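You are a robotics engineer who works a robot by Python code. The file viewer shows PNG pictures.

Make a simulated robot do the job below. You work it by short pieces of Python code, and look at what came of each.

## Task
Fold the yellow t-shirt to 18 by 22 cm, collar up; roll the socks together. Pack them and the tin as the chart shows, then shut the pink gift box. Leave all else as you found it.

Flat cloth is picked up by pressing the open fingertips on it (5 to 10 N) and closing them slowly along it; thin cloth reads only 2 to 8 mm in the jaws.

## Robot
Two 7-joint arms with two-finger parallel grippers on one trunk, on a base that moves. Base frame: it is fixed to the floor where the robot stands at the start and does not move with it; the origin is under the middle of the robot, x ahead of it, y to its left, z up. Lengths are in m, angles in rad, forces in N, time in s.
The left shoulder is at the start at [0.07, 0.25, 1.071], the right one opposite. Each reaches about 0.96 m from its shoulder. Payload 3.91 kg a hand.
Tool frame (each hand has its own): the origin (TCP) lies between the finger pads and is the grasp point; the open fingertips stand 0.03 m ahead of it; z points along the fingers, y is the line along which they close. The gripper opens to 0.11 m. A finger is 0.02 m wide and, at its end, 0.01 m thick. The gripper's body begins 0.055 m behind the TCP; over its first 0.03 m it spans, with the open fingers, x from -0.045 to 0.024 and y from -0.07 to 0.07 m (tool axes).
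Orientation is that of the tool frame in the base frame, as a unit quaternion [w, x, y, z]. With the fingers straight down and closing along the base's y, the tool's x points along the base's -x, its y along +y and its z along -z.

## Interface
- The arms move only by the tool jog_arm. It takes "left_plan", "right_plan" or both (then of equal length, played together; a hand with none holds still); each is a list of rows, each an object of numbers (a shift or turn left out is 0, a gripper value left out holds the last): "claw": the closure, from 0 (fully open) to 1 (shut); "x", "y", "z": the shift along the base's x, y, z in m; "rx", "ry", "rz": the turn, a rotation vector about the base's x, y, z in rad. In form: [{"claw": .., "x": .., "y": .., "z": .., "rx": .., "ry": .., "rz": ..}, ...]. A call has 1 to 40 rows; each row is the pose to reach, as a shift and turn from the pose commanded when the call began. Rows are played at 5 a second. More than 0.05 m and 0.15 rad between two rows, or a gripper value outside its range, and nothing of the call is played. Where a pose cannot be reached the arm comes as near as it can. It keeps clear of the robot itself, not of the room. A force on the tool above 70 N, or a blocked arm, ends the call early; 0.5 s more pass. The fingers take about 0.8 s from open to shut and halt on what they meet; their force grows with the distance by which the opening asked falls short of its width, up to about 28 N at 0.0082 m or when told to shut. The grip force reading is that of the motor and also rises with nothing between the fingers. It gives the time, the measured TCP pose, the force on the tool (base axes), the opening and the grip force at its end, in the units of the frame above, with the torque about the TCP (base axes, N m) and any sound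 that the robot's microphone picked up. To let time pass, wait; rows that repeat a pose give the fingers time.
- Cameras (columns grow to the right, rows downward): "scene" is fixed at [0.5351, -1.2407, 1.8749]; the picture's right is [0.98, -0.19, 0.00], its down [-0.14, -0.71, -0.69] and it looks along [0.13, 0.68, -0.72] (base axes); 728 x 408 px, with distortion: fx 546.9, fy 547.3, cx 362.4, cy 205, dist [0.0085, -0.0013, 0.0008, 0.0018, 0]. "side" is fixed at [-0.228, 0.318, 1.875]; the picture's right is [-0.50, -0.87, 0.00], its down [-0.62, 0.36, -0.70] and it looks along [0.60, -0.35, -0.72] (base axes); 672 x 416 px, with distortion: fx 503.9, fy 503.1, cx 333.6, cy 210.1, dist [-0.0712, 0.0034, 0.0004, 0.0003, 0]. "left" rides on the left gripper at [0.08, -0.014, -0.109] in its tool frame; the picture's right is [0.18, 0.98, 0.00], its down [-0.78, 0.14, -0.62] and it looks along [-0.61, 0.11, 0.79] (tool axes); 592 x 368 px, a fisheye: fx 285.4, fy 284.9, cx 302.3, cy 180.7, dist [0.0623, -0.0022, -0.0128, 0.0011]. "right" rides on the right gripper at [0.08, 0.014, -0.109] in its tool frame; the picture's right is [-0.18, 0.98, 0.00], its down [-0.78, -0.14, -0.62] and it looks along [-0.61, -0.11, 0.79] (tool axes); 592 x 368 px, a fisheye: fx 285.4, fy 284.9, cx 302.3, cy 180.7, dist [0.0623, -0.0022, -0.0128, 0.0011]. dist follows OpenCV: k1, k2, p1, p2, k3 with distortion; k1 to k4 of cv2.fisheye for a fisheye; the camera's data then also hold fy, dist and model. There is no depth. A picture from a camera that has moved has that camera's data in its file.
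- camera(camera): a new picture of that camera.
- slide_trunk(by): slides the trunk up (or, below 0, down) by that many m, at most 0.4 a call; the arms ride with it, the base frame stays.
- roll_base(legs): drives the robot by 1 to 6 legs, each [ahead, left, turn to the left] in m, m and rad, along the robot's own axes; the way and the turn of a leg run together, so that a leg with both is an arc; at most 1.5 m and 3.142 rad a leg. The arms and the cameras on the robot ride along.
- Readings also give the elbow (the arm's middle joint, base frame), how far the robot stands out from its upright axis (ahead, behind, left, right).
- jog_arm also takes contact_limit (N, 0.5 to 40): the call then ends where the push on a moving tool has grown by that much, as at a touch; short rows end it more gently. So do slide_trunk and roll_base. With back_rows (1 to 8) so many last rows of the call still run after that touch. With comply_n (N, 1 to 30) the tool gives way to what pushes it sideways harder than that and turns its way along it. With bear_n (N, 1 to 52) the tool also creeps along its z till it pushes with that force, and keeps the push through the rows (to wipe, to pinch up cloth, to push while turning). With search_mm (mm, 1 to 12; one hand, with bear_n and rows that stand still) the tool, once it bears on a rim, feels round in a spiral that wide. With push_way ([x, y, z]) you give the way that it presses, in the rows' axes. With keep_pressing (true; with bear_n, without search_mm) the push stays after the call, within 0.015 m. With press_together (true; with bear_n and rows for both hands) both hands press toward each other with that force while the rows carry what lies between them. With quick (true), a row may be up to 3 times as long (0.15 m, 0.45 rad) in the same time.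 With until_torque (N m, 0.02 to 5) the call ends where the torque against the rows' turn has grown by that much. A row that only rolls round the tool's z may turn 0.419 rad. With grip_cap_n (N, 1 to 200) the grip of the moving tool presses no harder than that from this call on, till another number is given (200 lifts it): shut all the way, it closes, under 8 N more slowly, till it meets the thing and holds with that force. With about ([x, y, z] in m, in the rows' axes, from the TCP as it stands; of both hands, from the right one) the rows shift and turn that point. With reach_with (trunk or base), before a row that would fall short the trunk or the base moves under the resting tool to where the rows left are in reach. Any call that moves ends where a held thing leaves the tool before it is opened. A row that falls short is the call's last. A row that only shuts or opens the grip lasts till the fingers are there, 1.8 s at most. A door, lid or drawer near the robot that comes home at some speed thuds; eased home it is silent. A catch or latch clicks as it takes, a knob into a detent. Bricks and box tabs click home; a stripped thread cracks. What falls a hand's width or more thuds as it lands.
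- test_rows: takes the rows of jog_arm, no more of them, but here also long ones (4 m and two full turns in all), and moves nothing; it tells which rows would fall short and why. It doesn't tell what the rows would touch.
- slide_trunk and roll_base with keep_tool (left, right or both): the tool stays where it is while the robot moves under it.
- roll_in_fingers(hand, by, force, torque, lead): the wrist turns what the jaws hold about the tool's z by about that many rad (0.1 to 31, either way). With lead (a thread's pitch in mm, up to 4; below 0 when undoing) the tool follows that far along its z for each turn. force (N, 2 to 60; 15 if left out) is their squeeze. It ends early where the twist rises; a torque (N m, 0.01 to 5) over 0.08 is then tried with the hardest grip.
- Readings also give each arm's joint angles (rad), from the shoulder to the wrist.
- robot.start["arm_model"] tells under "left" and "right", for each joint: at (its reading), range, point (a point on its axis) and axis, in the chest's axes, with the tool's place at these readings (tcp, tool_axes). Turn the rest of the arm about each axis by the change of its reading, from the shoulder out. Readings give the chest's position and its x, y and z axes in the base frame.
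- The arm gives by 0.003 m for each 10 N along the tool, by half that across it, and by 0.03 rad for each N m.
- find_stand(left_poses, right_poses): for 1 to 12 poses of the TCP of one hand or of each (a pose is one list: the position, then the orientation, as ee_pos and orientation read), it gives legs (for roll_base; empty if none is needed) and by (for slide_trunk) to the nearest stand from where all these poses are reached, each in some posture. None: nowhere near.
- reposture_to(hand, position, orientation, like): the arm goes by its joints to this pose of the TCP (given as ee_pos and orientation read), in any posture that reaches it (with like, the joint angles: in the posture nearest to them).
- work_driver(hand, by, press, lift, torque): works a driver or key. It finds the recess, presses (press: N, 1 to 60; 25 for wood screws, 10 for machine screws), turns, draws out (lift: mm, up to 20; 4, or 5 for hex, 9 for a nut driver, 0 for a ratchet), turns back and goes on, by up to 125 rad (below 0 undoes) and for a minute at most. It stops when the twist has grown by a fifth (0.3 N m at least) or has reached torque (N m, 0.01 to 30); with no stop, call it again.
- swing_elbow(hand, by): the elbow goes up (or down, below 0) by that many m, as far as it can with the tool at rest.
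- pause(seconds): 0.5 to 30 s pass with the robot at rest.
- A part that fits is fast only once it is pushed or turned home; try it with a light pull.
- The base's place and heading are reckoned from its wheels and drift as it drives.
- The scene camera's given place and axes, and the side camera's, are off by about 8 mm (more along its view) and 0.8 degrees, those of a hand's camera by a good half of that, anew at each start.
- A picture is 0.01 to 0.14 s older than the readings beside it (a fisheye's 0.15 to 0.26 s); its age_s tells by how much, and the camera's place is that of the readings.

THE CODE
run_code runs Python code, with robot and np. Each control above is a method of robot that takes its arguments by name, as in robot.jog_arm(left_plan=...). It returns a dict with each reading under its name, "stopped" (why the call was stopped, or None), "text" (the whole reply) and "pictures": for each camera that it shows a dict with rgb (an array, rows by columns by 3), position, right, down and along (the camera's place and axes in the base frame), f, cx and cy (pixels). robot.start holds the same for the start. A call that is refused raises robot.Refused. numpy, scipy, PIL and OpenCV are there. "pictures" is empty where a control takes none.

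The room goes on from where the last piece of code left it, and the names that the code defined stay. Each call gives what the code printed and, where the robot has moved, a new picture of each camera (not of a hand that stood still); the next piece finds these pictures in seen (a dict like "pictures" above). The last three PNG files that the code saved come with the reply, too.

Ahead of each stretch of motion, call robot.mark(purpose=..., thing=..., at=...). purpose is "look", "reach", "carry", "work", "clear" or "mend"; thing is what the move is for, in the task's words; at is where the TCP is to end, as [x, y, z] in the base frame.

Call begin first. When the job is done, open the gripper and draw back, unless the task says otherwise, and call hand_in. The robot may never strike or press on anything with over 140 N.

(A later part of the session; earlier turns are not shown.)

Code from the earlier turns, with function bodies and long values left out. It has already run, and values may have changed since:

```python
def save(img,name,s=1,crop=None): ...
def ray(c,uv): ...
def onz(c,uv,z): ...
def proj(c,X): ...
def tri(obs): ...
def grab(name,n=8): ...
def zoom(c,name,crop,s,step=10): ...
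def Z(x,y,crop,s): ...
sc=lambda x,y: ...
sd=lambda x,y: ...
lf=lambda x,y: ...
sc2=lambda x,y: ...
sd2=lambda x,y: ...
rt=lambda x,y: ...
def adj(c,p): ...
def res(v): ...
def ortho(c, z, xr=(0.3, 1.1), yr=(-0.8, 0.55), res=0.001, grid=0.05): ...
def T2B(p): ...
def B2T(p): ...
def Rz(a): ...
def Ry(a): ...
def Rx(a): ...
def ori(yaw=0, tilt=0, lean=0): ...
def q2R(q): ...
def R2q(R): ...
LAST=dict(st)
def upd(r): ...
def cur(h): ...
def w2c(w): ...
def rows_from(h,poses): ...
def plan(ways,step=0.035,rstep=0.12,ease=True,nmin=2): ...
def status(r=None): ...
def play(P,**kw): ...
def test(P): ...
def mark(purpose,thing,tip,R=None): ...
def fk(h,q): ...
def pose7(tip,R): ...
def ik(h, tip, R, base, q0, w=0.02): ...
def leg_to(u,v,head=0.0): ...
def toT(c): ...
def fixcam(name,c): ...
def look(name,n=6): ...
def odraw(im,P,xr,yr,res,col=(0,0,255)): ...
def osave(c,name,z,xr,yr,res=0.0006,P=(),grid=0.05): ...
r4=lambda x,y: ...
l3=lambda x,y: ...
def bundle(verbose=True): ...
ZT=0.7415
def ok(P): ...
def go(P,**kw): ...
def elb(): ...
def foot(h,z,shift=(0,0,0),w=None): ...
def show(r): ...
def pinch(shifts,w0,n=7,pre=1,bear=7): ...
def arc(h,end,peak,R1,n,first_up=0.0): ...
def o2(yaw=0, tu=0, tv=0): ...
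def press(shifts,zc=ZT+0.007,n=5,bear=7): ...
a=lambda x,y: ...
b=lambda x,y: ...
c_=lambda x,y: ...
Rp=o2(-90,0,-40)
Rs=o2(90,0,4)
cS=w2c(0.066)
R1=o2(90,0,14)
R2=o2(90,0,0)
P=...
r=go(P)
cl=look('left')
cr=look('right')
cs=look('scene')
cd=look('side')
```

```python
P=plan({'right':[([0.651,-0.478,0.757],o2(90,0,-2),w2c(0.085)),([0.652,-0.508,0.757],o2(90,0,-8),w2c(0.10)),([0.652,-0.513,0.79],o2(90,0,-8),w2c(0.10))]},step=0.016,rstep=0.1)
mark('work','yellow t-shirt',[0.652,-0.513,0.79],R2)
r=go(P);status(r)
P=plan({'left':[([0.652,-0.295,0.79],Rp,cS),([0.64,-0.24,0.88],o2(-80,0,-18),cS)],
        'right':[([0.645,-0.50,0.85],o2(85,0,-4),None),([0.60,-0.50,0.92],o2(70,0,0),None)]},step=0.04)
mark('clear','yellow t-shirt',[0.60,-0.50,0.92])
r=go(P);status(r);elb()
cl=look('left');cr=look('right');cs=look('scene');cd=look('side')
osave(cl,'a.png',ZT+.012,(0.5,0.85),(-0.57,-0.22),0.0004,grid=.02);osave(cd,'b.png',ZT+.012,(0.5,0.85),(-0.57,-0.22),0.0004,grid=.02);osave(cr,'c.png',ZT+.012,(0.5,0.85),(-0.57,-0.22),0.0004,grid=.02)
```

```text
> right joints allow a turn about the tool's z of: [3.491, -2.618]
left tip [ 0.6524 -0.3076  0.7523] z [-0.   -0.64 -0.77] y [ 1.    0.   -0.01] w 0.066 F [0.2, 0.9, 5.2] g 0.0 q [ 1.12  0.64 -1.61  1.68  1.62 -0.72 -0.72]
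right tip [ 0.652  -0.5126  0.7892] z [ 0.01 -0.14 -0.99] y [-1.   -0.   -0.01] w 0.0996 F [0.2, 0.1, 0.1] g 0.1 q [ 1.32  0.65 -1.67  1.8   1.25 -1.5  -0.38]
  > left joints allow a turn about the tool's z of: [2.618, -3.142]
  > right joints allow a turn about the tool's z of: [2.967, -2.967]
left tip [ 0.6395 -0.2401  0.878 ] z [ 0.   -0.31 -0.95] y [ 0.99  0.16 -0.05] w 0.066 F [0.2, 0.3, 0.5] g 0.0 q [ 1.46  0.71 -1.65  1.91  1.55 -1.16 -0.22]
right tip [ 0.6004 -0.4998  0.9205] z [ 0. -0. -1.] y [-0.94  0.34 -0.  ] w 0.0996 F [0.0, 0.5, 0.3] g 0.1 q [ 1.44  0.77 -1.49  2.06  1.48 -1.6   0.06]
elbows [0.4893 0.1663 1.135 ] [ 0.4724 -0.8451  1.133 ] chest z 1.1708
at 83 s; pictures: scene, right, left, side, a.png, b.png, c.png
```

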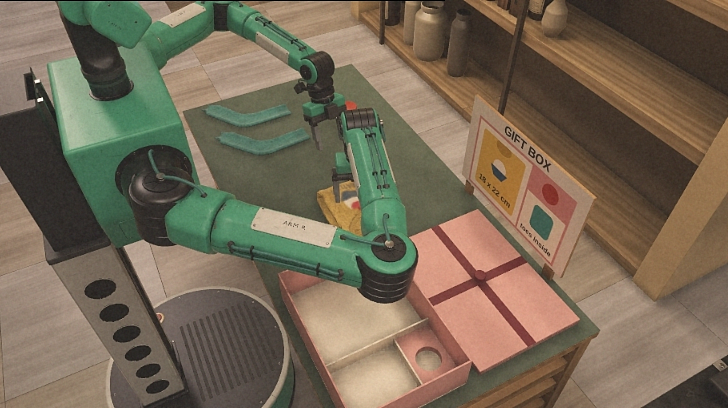

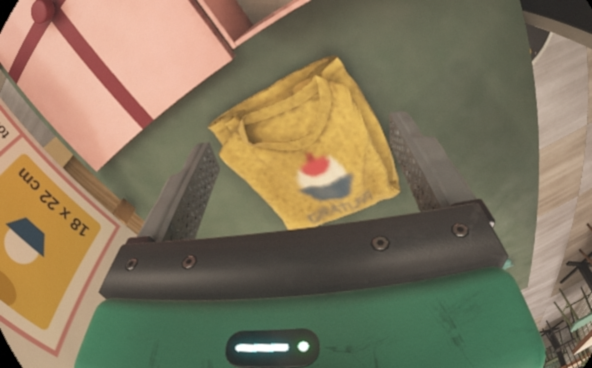

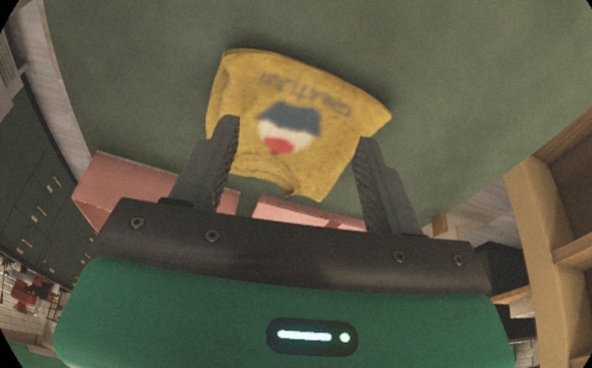

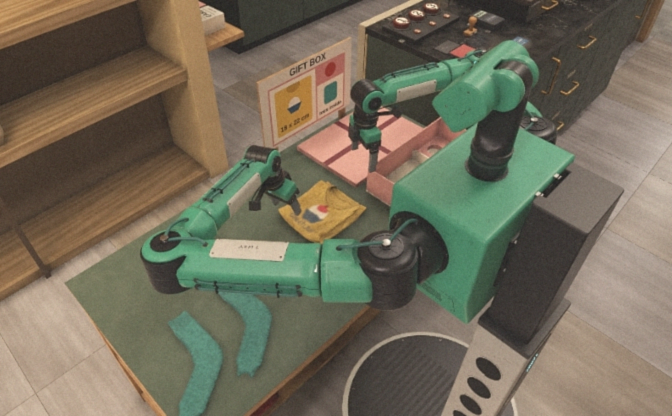

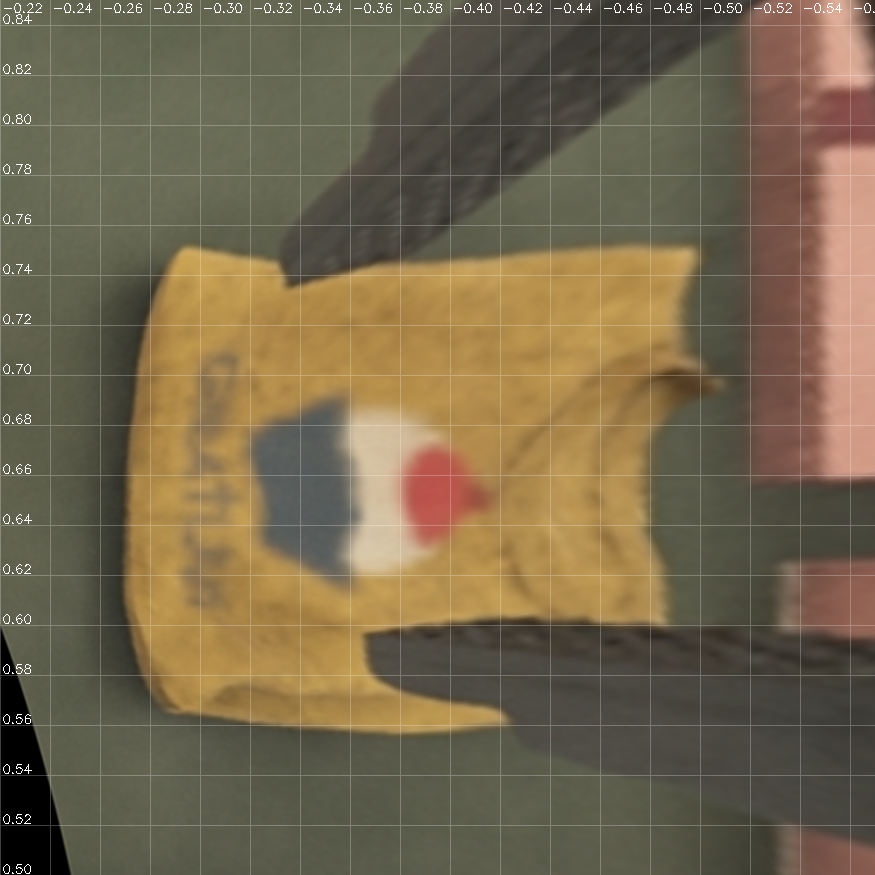

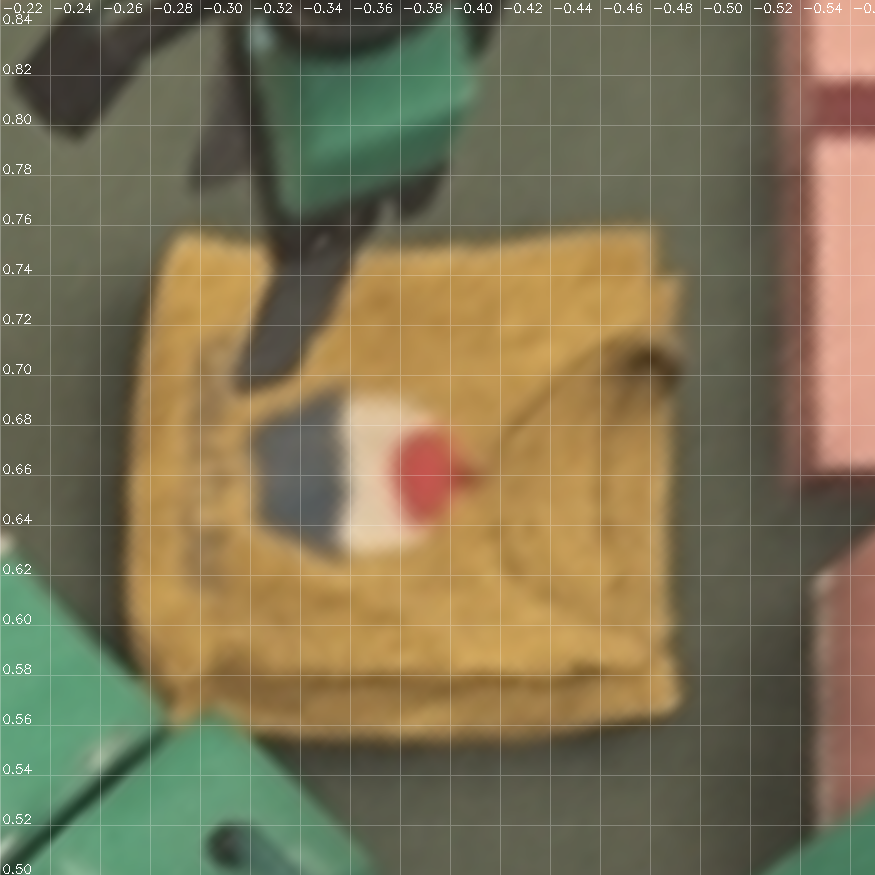

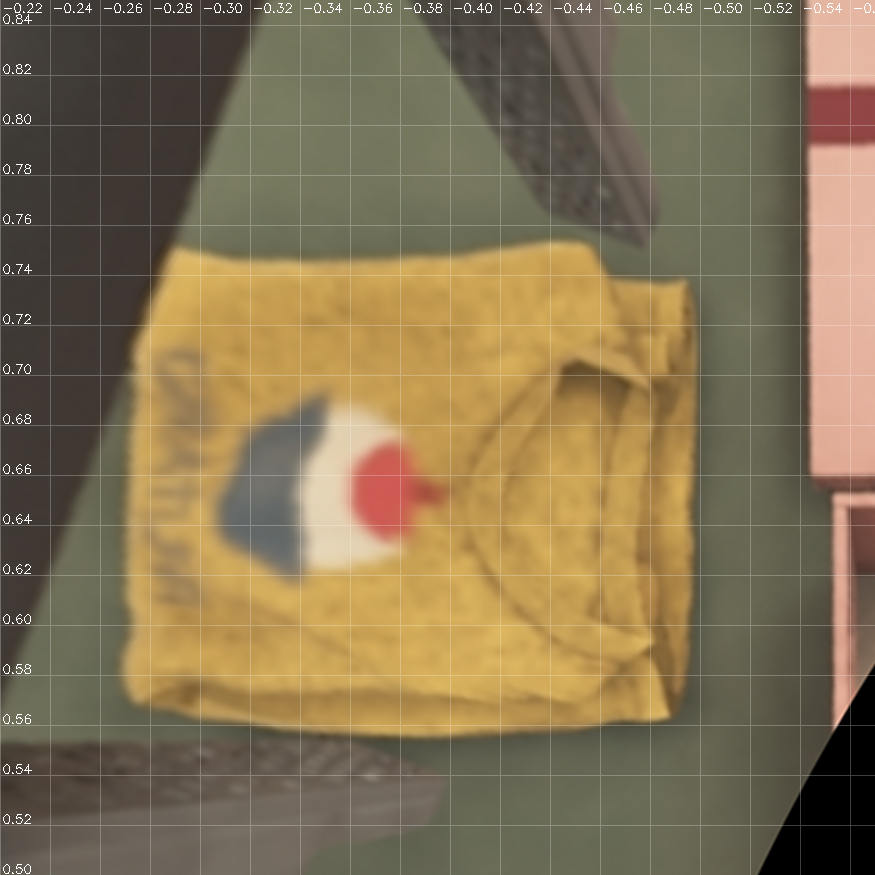

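```python
Rb=o2(-90,0,0);cB=w2c(0.056);gB=np.array([0.612,0.147,ZT])
P=plan({'left':[([0.625,-0.02,0.90],o2(-86,0,-6),cB),([0.612,0.125,0.85],Rb,cB),(gB+[0,0,0.035],Rb,cB)]},step=0.042)
mark('reach','socks',gB+[0,0,0.035])
r=go(P);status(r);elb()
cl=look('left');cs=look('scene');cd=look('side')
osave(cl,'a.png',ZT+.006,(0.36,0.70),(-0.06,0.26),0.0004,grid=.02,P=foot('left',ZT));osave(cs,'b.png',ZT+.006,(0.34,0.70),(-0.08,0.33),0.0004,grid=.02);zoom(cl,'c.png',(0,0,592,260),2.5,20)
```

```text
  > left joints allow a turn about the tool's z of: [1.92, -4.014]
left tip [0.613  0.1473 0.7769] z [-0. -0. -1.] y [ 1.  0. -0.] w 0.0569 F [0.2, 0.1, -0.1] g 0.1 q [ 1.41  1.28 -1.83  1.76  1.44 -1.18 -1.06]
right tip [ 0.6004 -0.4988  0.9198] z [-0. -0. -1.] y [-0.94  0.34 -0.  ] w 0.0996 F [0.1, 0.0, -0.1] g 0.1 q [ 1.44  0.77 -1.49  2.06  1.48 -1.61  0.06]
elbows [0.3058 0.298  1.1441] [ 0.4724 -0.844   1.131 ] chest z 1.1696
at 86 s; pictures: scene, left, side, a.png, b.png, c.png
```

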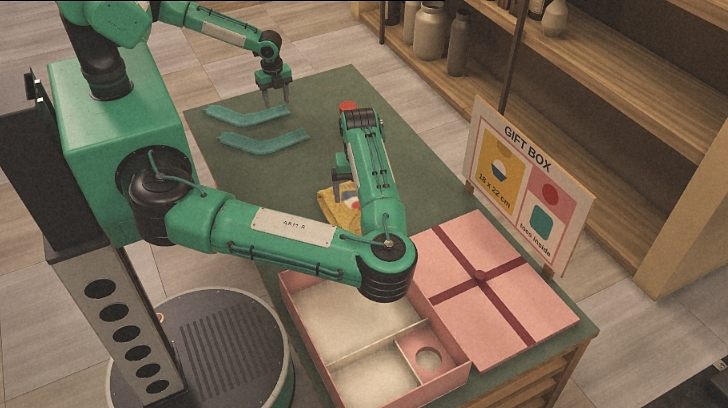

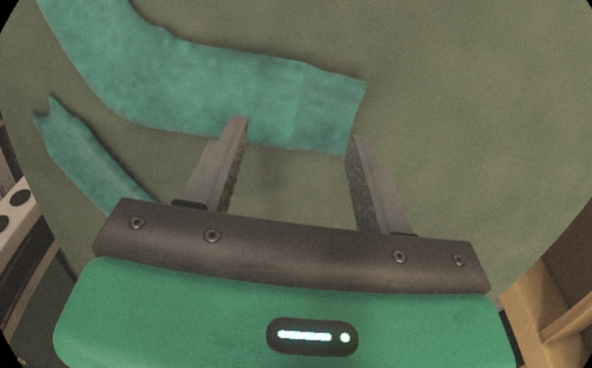

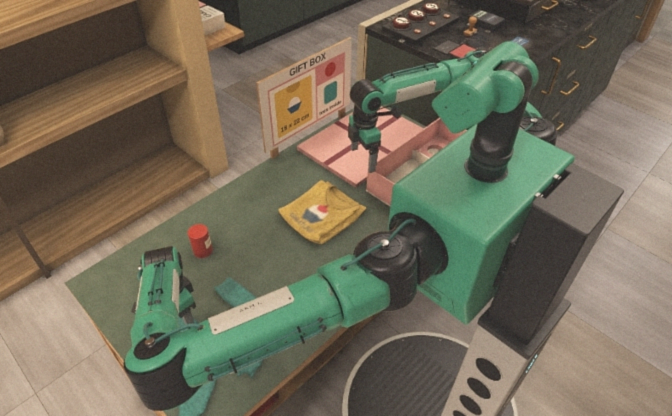

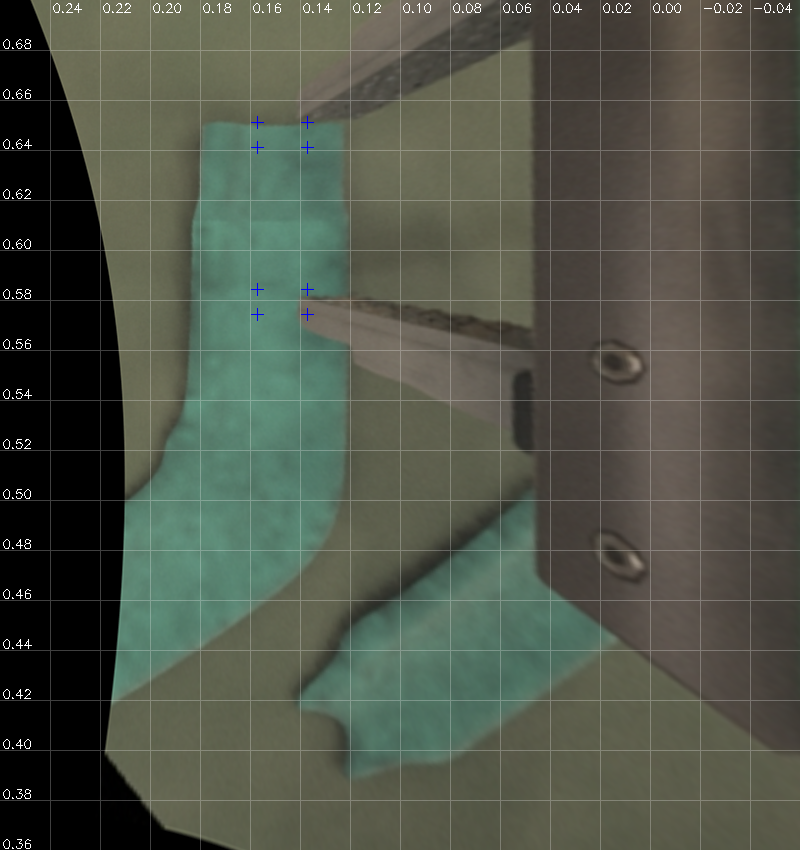

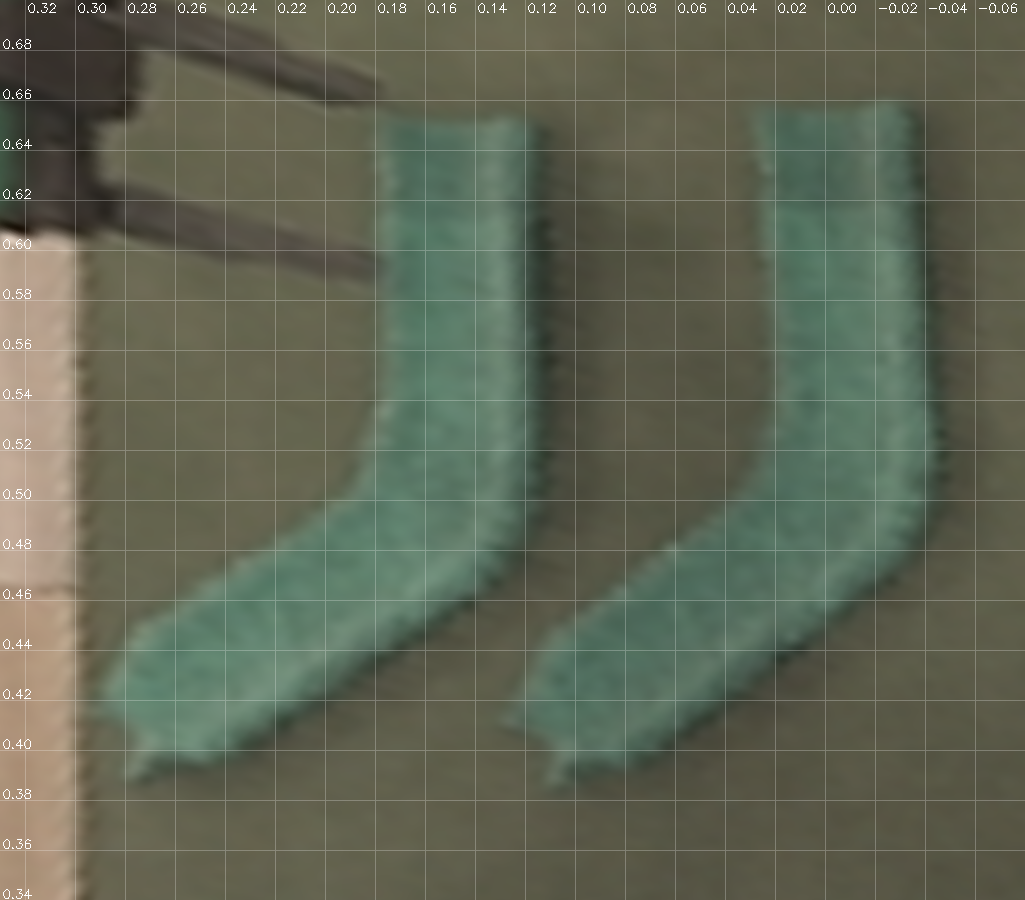

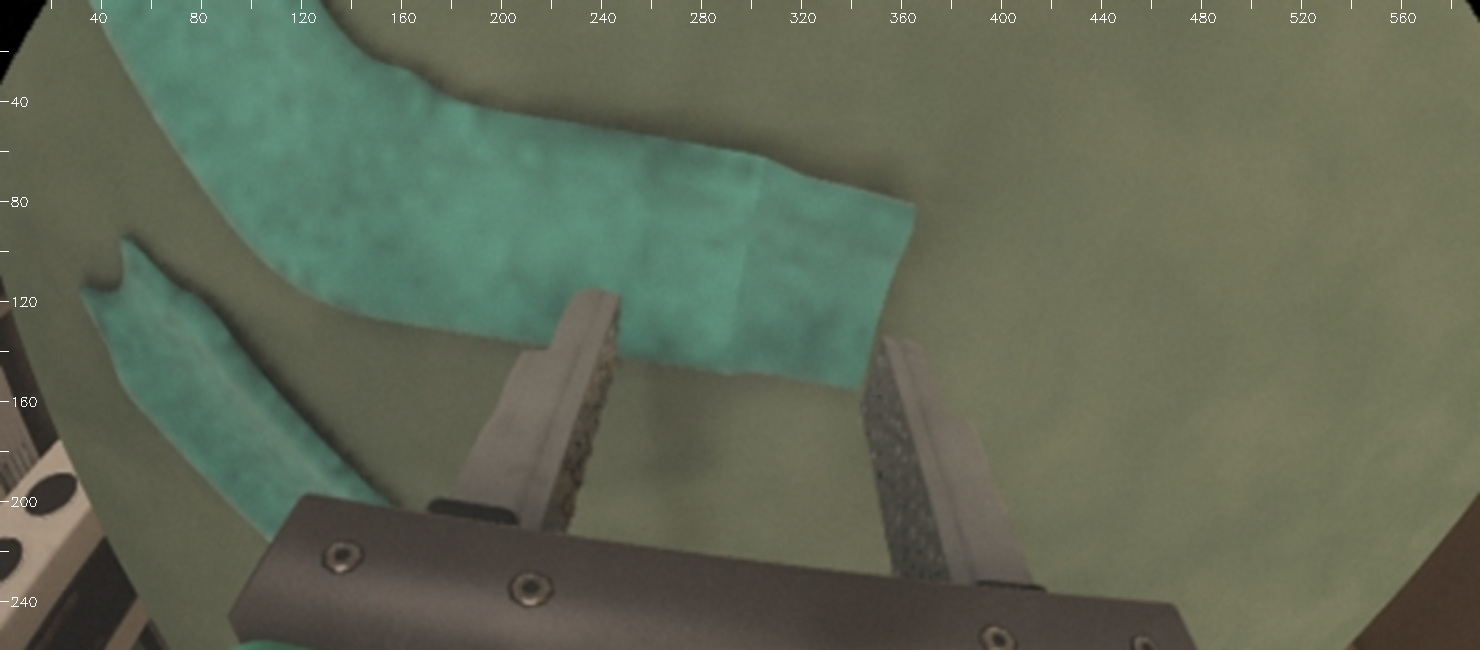

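```python
mark('reach','socks',[0.608,0.151,ZT])
r=press({'left':[-0.005,0.004,0]},zc=ZT+0.004,n=5,bear=8)
if LAST['left_contact_force'][2]>3:
    mark('work','socks',[0.608,0.151,ZT])
    r=pinch({'left':[0,0,0]},0.056,n=9,pre=0,bear=8)
cl=look('left');cs=look('scene')
zoom(cl,'a.png',(0,0,592,260),2.5,20);zoom(cs,'b.png',(180,50,340,170),7)
```

```text
left tip [0.6081 0.1502 0.7398] z [ 0.  0. -1.] y [1. 0. 0.] w 0.0551 F [-0.2, 0.0, 8.1] g 0.0 q [ 1.34  1.26 -1.85  1.72  1.41 -1.1  -1.06]
right tip [ 0.5997 -0.4993  0.9198] z [-0. -0. -1.] y [-0.94  0.34 -0.  ] w 0.0996 F [0.2, 0.2, 0.0] g 0.1 q [ 1.44  0.77 -1.49  2.05  1.48 -1.6   0.06]
left tip [0.6079 0.1501 0.7398] z [ 0.01 -0.   -1.  ] y [1.   0.   0.01] w 0.007 F [0.0, 0.4, 8.2] g 4.1 q [ 1.34  1.26 -1.84  1.73  1.41 -1.09 -1.06]
right tip [ 0.5998 -0.4992  0.9199] z [-0. -0. -1.] y [-0.94  0.34 -0.  ] w 0.0996 F [0.2, 0.1, 0.0] g 0.1 q [ 1.44  0.77 -1.49  2.05  1.48 -1.61  0.06]
at 97 s; pictures: scene, left, side, a.png, b.png
```

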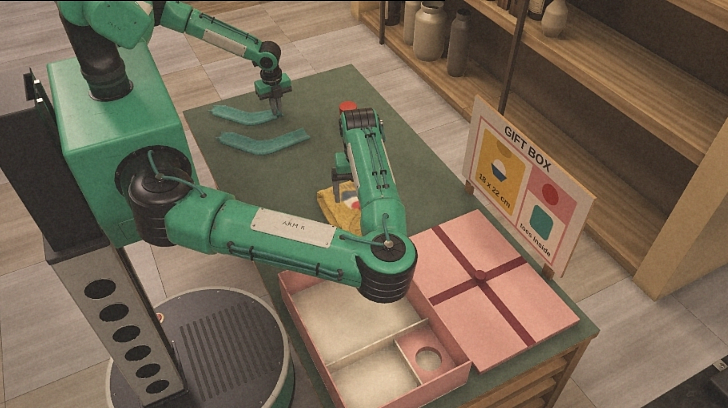

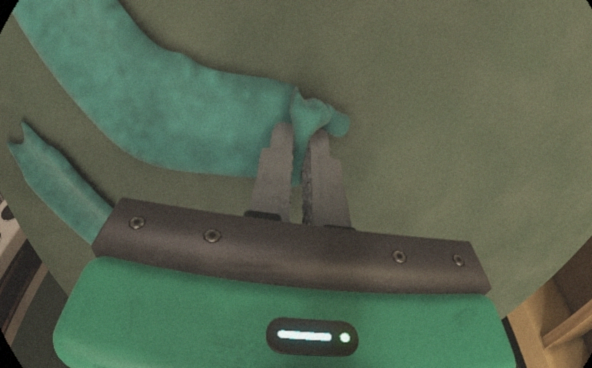

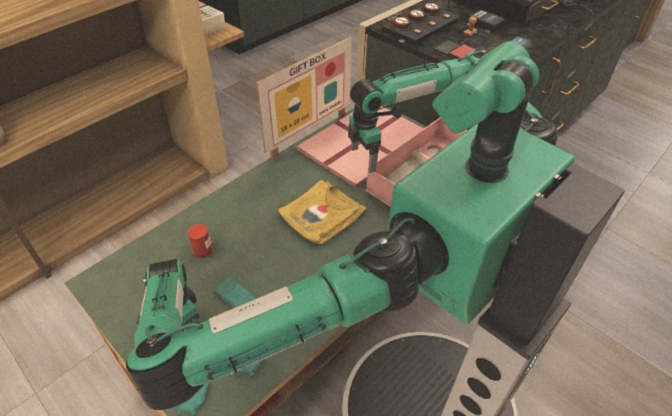

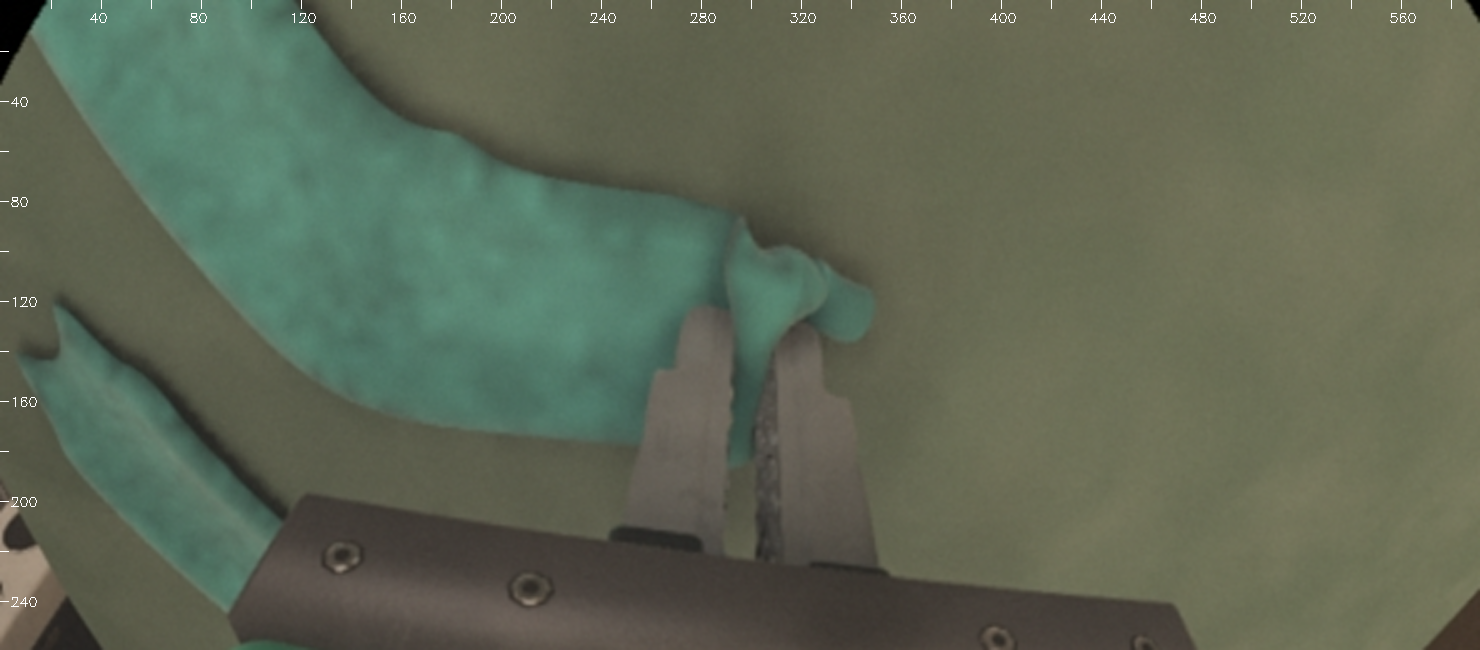

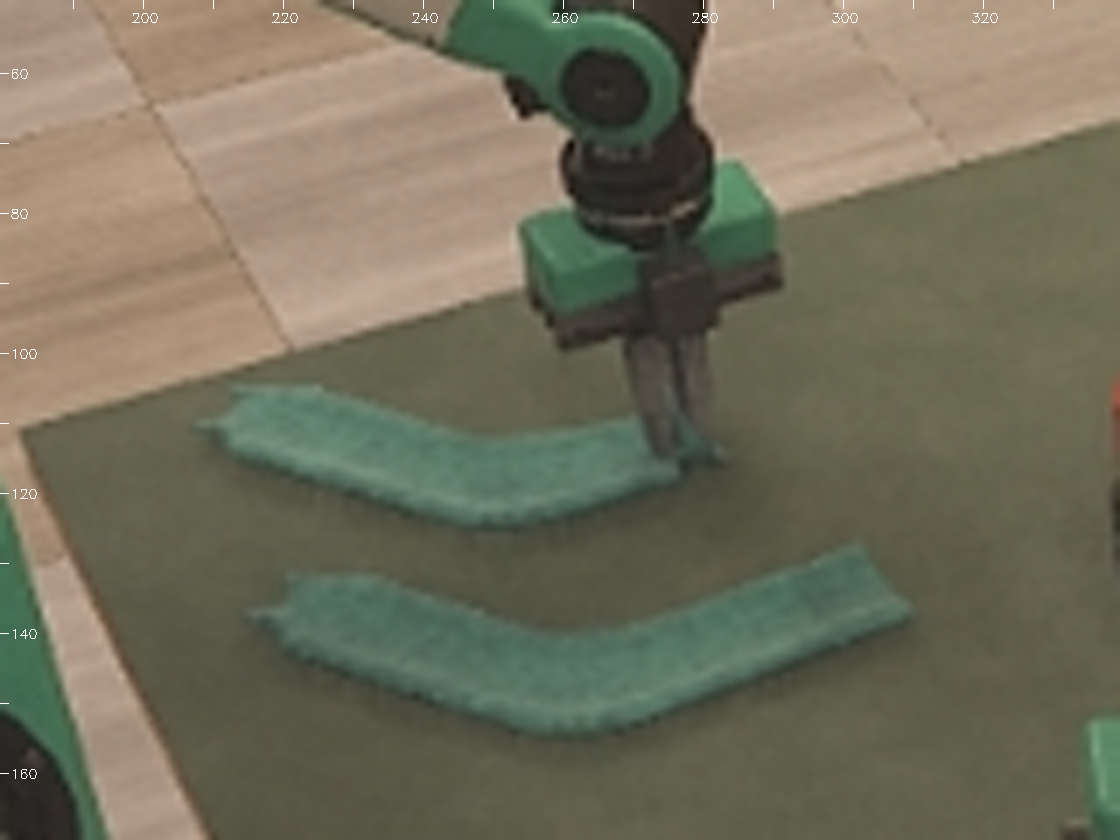

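```python
P=plan({'left':[([0.585,0.152,ZT+0.07],Rb,1.0),([0.53,0.15,ZT+0.17],Rb,1.0),([0.50,0.11,ZT+0.235],Rb,1.0),([0.49,0.04,ZT+0.245],Rb,1.0)]},step=0.026)
mark('carry','socks',[0.49,0.04,ZT+0.245])
r=go(P);status(r);elb()
cl=look('left');cs=look('scene');cd=look('side');cr=look('right')
zoom(cl,'a.png',(0,0,592,260),2.5,20);zoom(cs,'b.png',(170,20,340,180),6);zoom(cr,'c.png',(300,0,592,260),4)
```

```text
> left joints allow a turn about the tool's z of: [2.269, -3.665]
left tip [0.4894 0.0404 0.9843] z [-0.01 -0.01 -1.  ] y [ 1.    0.   -0.01] w 0.0065 F [0.1, 0.4, -0.3] g 3.4 q [ 1.7   1.46 -1.59  2.34  1.66 -1.64 -0.68]
right tip [ 0.6003 -0.4988  0.9203] z [-0. -0. -1.] y [-0.94  0.34 -0.  ] w 0.0996 F [0.3, 0.2, 0.1] g 0.1 q [ 1.44  0.77 -1.5   2.05  1.48 -1.6   0.06]
elbows [0.2401 0.3155 1.1779] [ 0.4736 -0.8441  1.134 ] chest z 1.1701
at 101 s; pictures: scene, left, side, a.png, b.png, c.png
```

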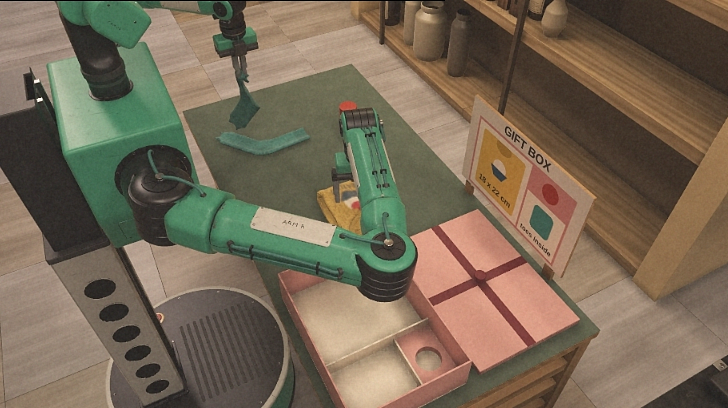

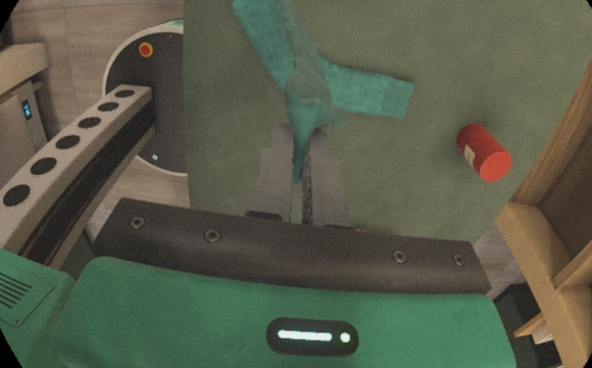

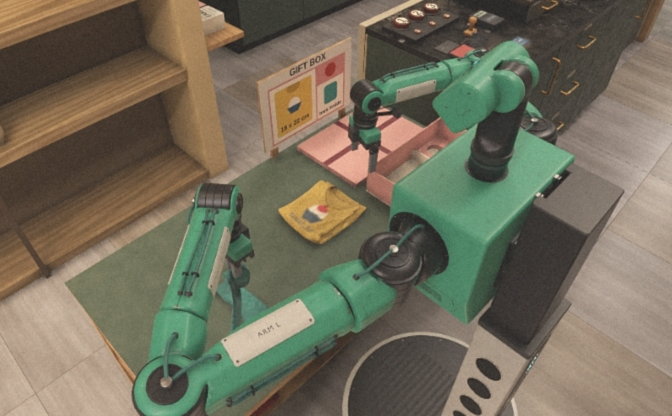

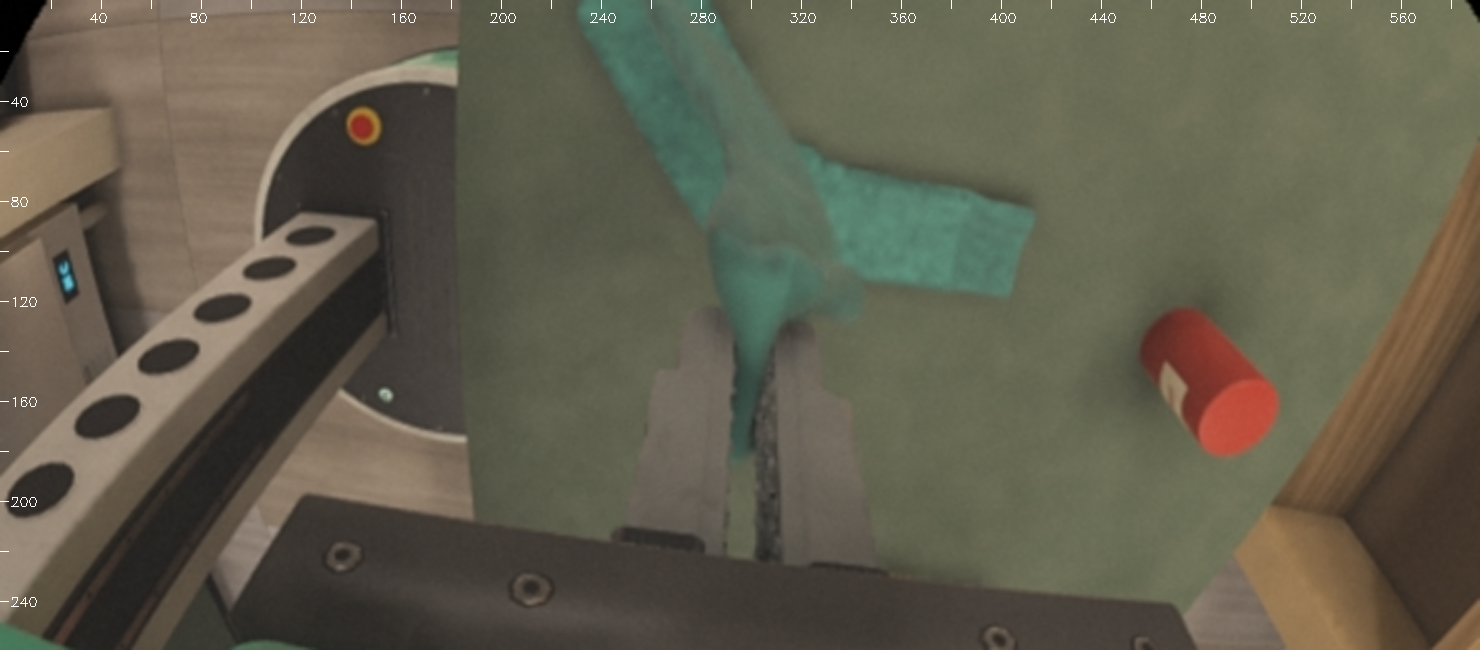

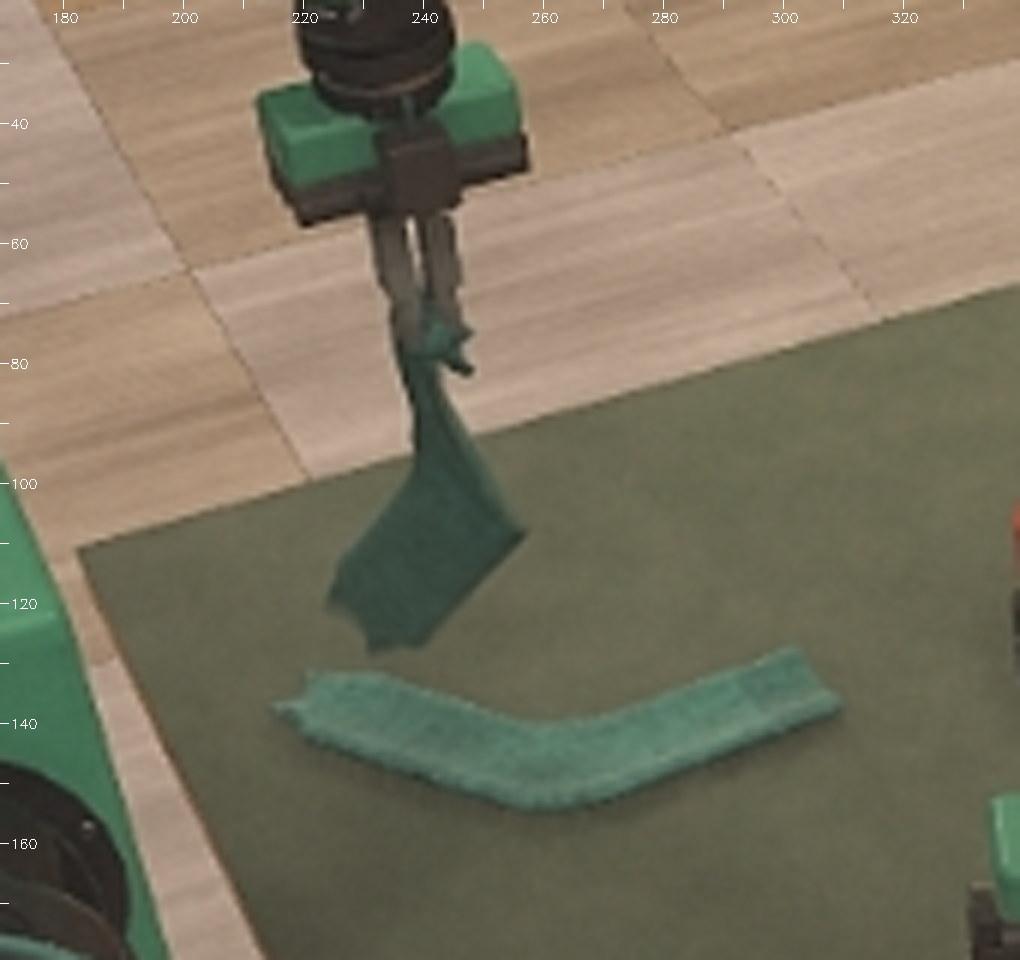

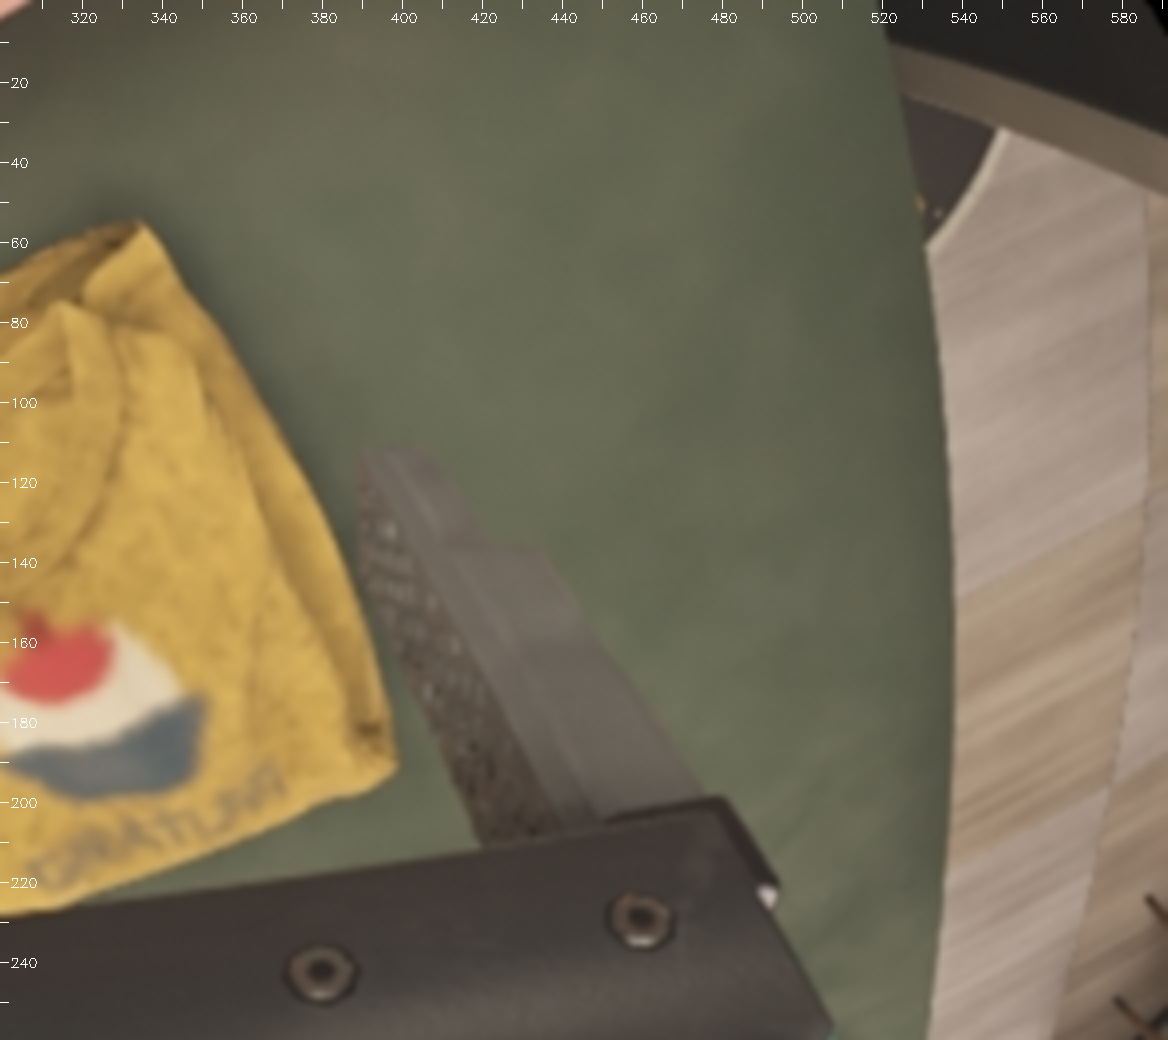

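```python
zoom(cd,'a.png',(180,220,300,350),8)
s6=lambda x,y:Z(x,y,(170,20),6)
tip,_=cur('left')
for nm,uv in(('toe1',s6(326,598)),('toe2',s6(372,650)),('heel',s6(525,535))):
    print(nm,[ (onz(cs,uv,z).round(3).tolist(),round(np.linalg.norm(onz(cs,uv,z)-tip),3)) for z in(0.76,0.78,0.80,0.82,0.85,0.88)])
print(proj(cs,tip),s6(425,345),proj(cd,tip))
```

```text
toe1 [([0.437, 0.171, 0.76], np.float64(0.265)), ([0.432, 0.144, 0.78], np.float64(0.236)), ([0.428, 0.117, 0.8], np.float64(0.209)), ([0.423, 0.09, 0.82], np.float64(0.184)), ([0.417, 0.049, 0.85], np.float64(0.153)), ([0.41, 0.008, 0.88], np.float64(0.135))]
toe2 [([0.445, 0.115, 0.76], np.float64(0.241)), ([0.441, 0.089, 0.78], np.float64(0.216)), ([0.436, 0.063, 0.8], np.float64(0.193)), ([0.431, 0.037, 0.82], np.float64(0.174)), ([0.424, -0.002, 0.85], np.float64(0.155)), ([0.417, -0.042, 0.88], np.float64(0.151))]
heel [([0.554, 0.176, 0.76], np.float64(0.27)), ([0.547, 0.148, 0.78], np.float64(0.238)), ([0.541, 0.121, 0.8], np.float64(0.208)), ([0.534, 0.094, 0.82], np.float64(0.179)), ([0.524, 0.053, 0.85], np.float64(0.139)), ([0.514, 0.012, 0.88], np.float64(0.111))]
[[240.3989  76.3206]] (240.33333333333331, 77.0) [[235.6133 273.1068]]
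at 101 s; pictures: a.png
```

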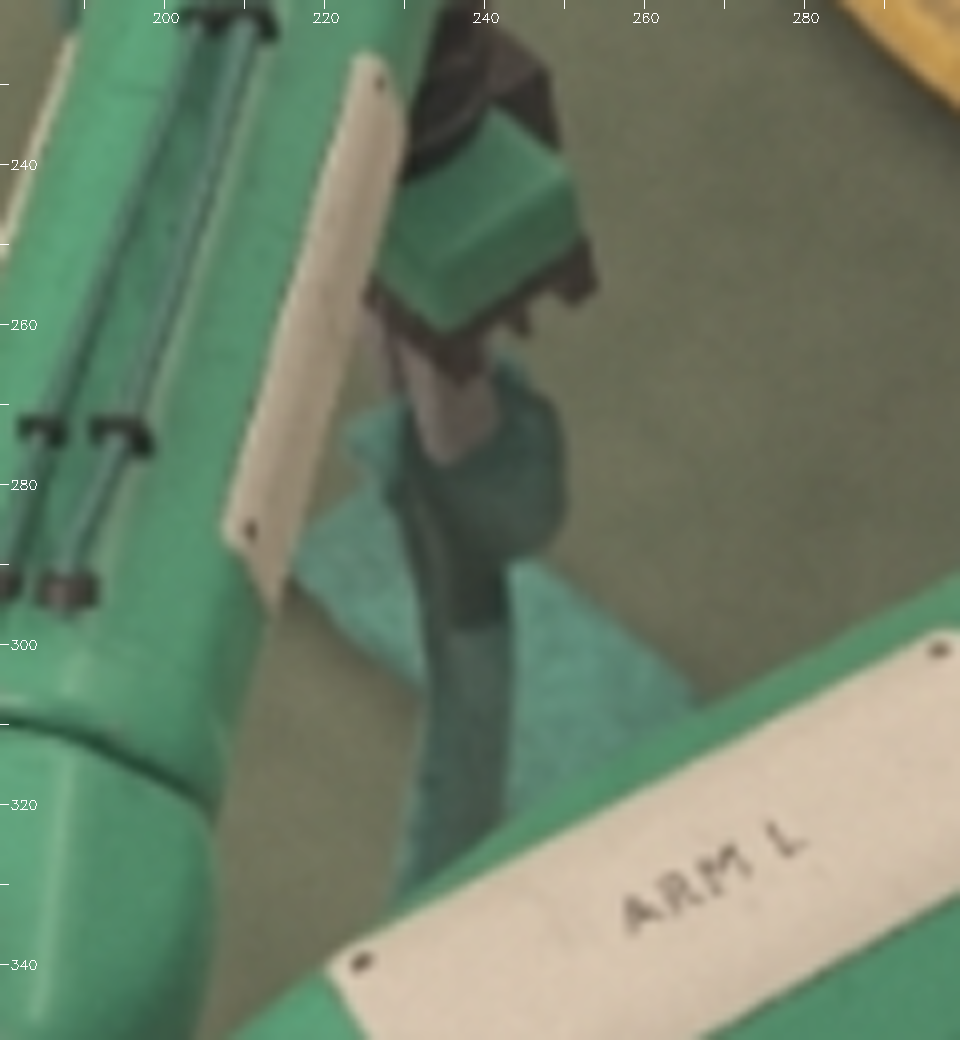

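```python
P=plan({'left':[([0.465,0.04,ZT+0.235],o2(-122,-6,0),1.0),([0.468,0.038,ZT+0.208],o2(-125,-6,0),1.0),([0.505,0.026,ZT+0.165],o2(-118,-6,0),1.0),([0.558,0.008,ZT+0.09],o2(-100,-6,0),1.0),([0.588,0.0,ZT+0.024],o2(-88,-6,0),1.0)]},step=0.02,rstep=0.09)
mark('carry','socks',[0.588,0.0,ZT+0.024])
r=go(P);status(r);elb()
cl=look('left');cs=look('scene');cd=look('side')
zoom(cl,'a.png',(0,0,592,260),2.5,20);zoom(cs,'b.png',(180,70,340,190),7);osave(cs,'c.png',ZT+.012,(0.34,0.70),(-0.10,0.22),0.0004,grid=.02)
```

```text
> left joints allow a turn about the tool's z of: [2.269, -3.665]
left tip [0.5877 0.0004 0.7648] z [-0.11  0.01 -0.99] y [ 0.99  0.04 -0.11] w 0.0065 F [0.3, 0.3, 0.1] g 3.6 q [ 1.34  1.06 -1.78  1.91  1.4  -1.29 -0.66]
right tip [ 0.6003 -0.4991  0.9199] z [-0. -0. -1.] y [-0.94  0.34 -0.  ] w 0.0996 F [0.3, 0.1, 0.1] g 0.0 q [ 1.44  0.77 -1.5   2.06  1.48 -1.6   0.06]
elbows [0.3801 0.2598 1.1179] [ 0.4738 -0.8442  1.135 ] chest z 1.1712
at 106 s; pictures: scene, left, side, a.png, b.png, c.png
```

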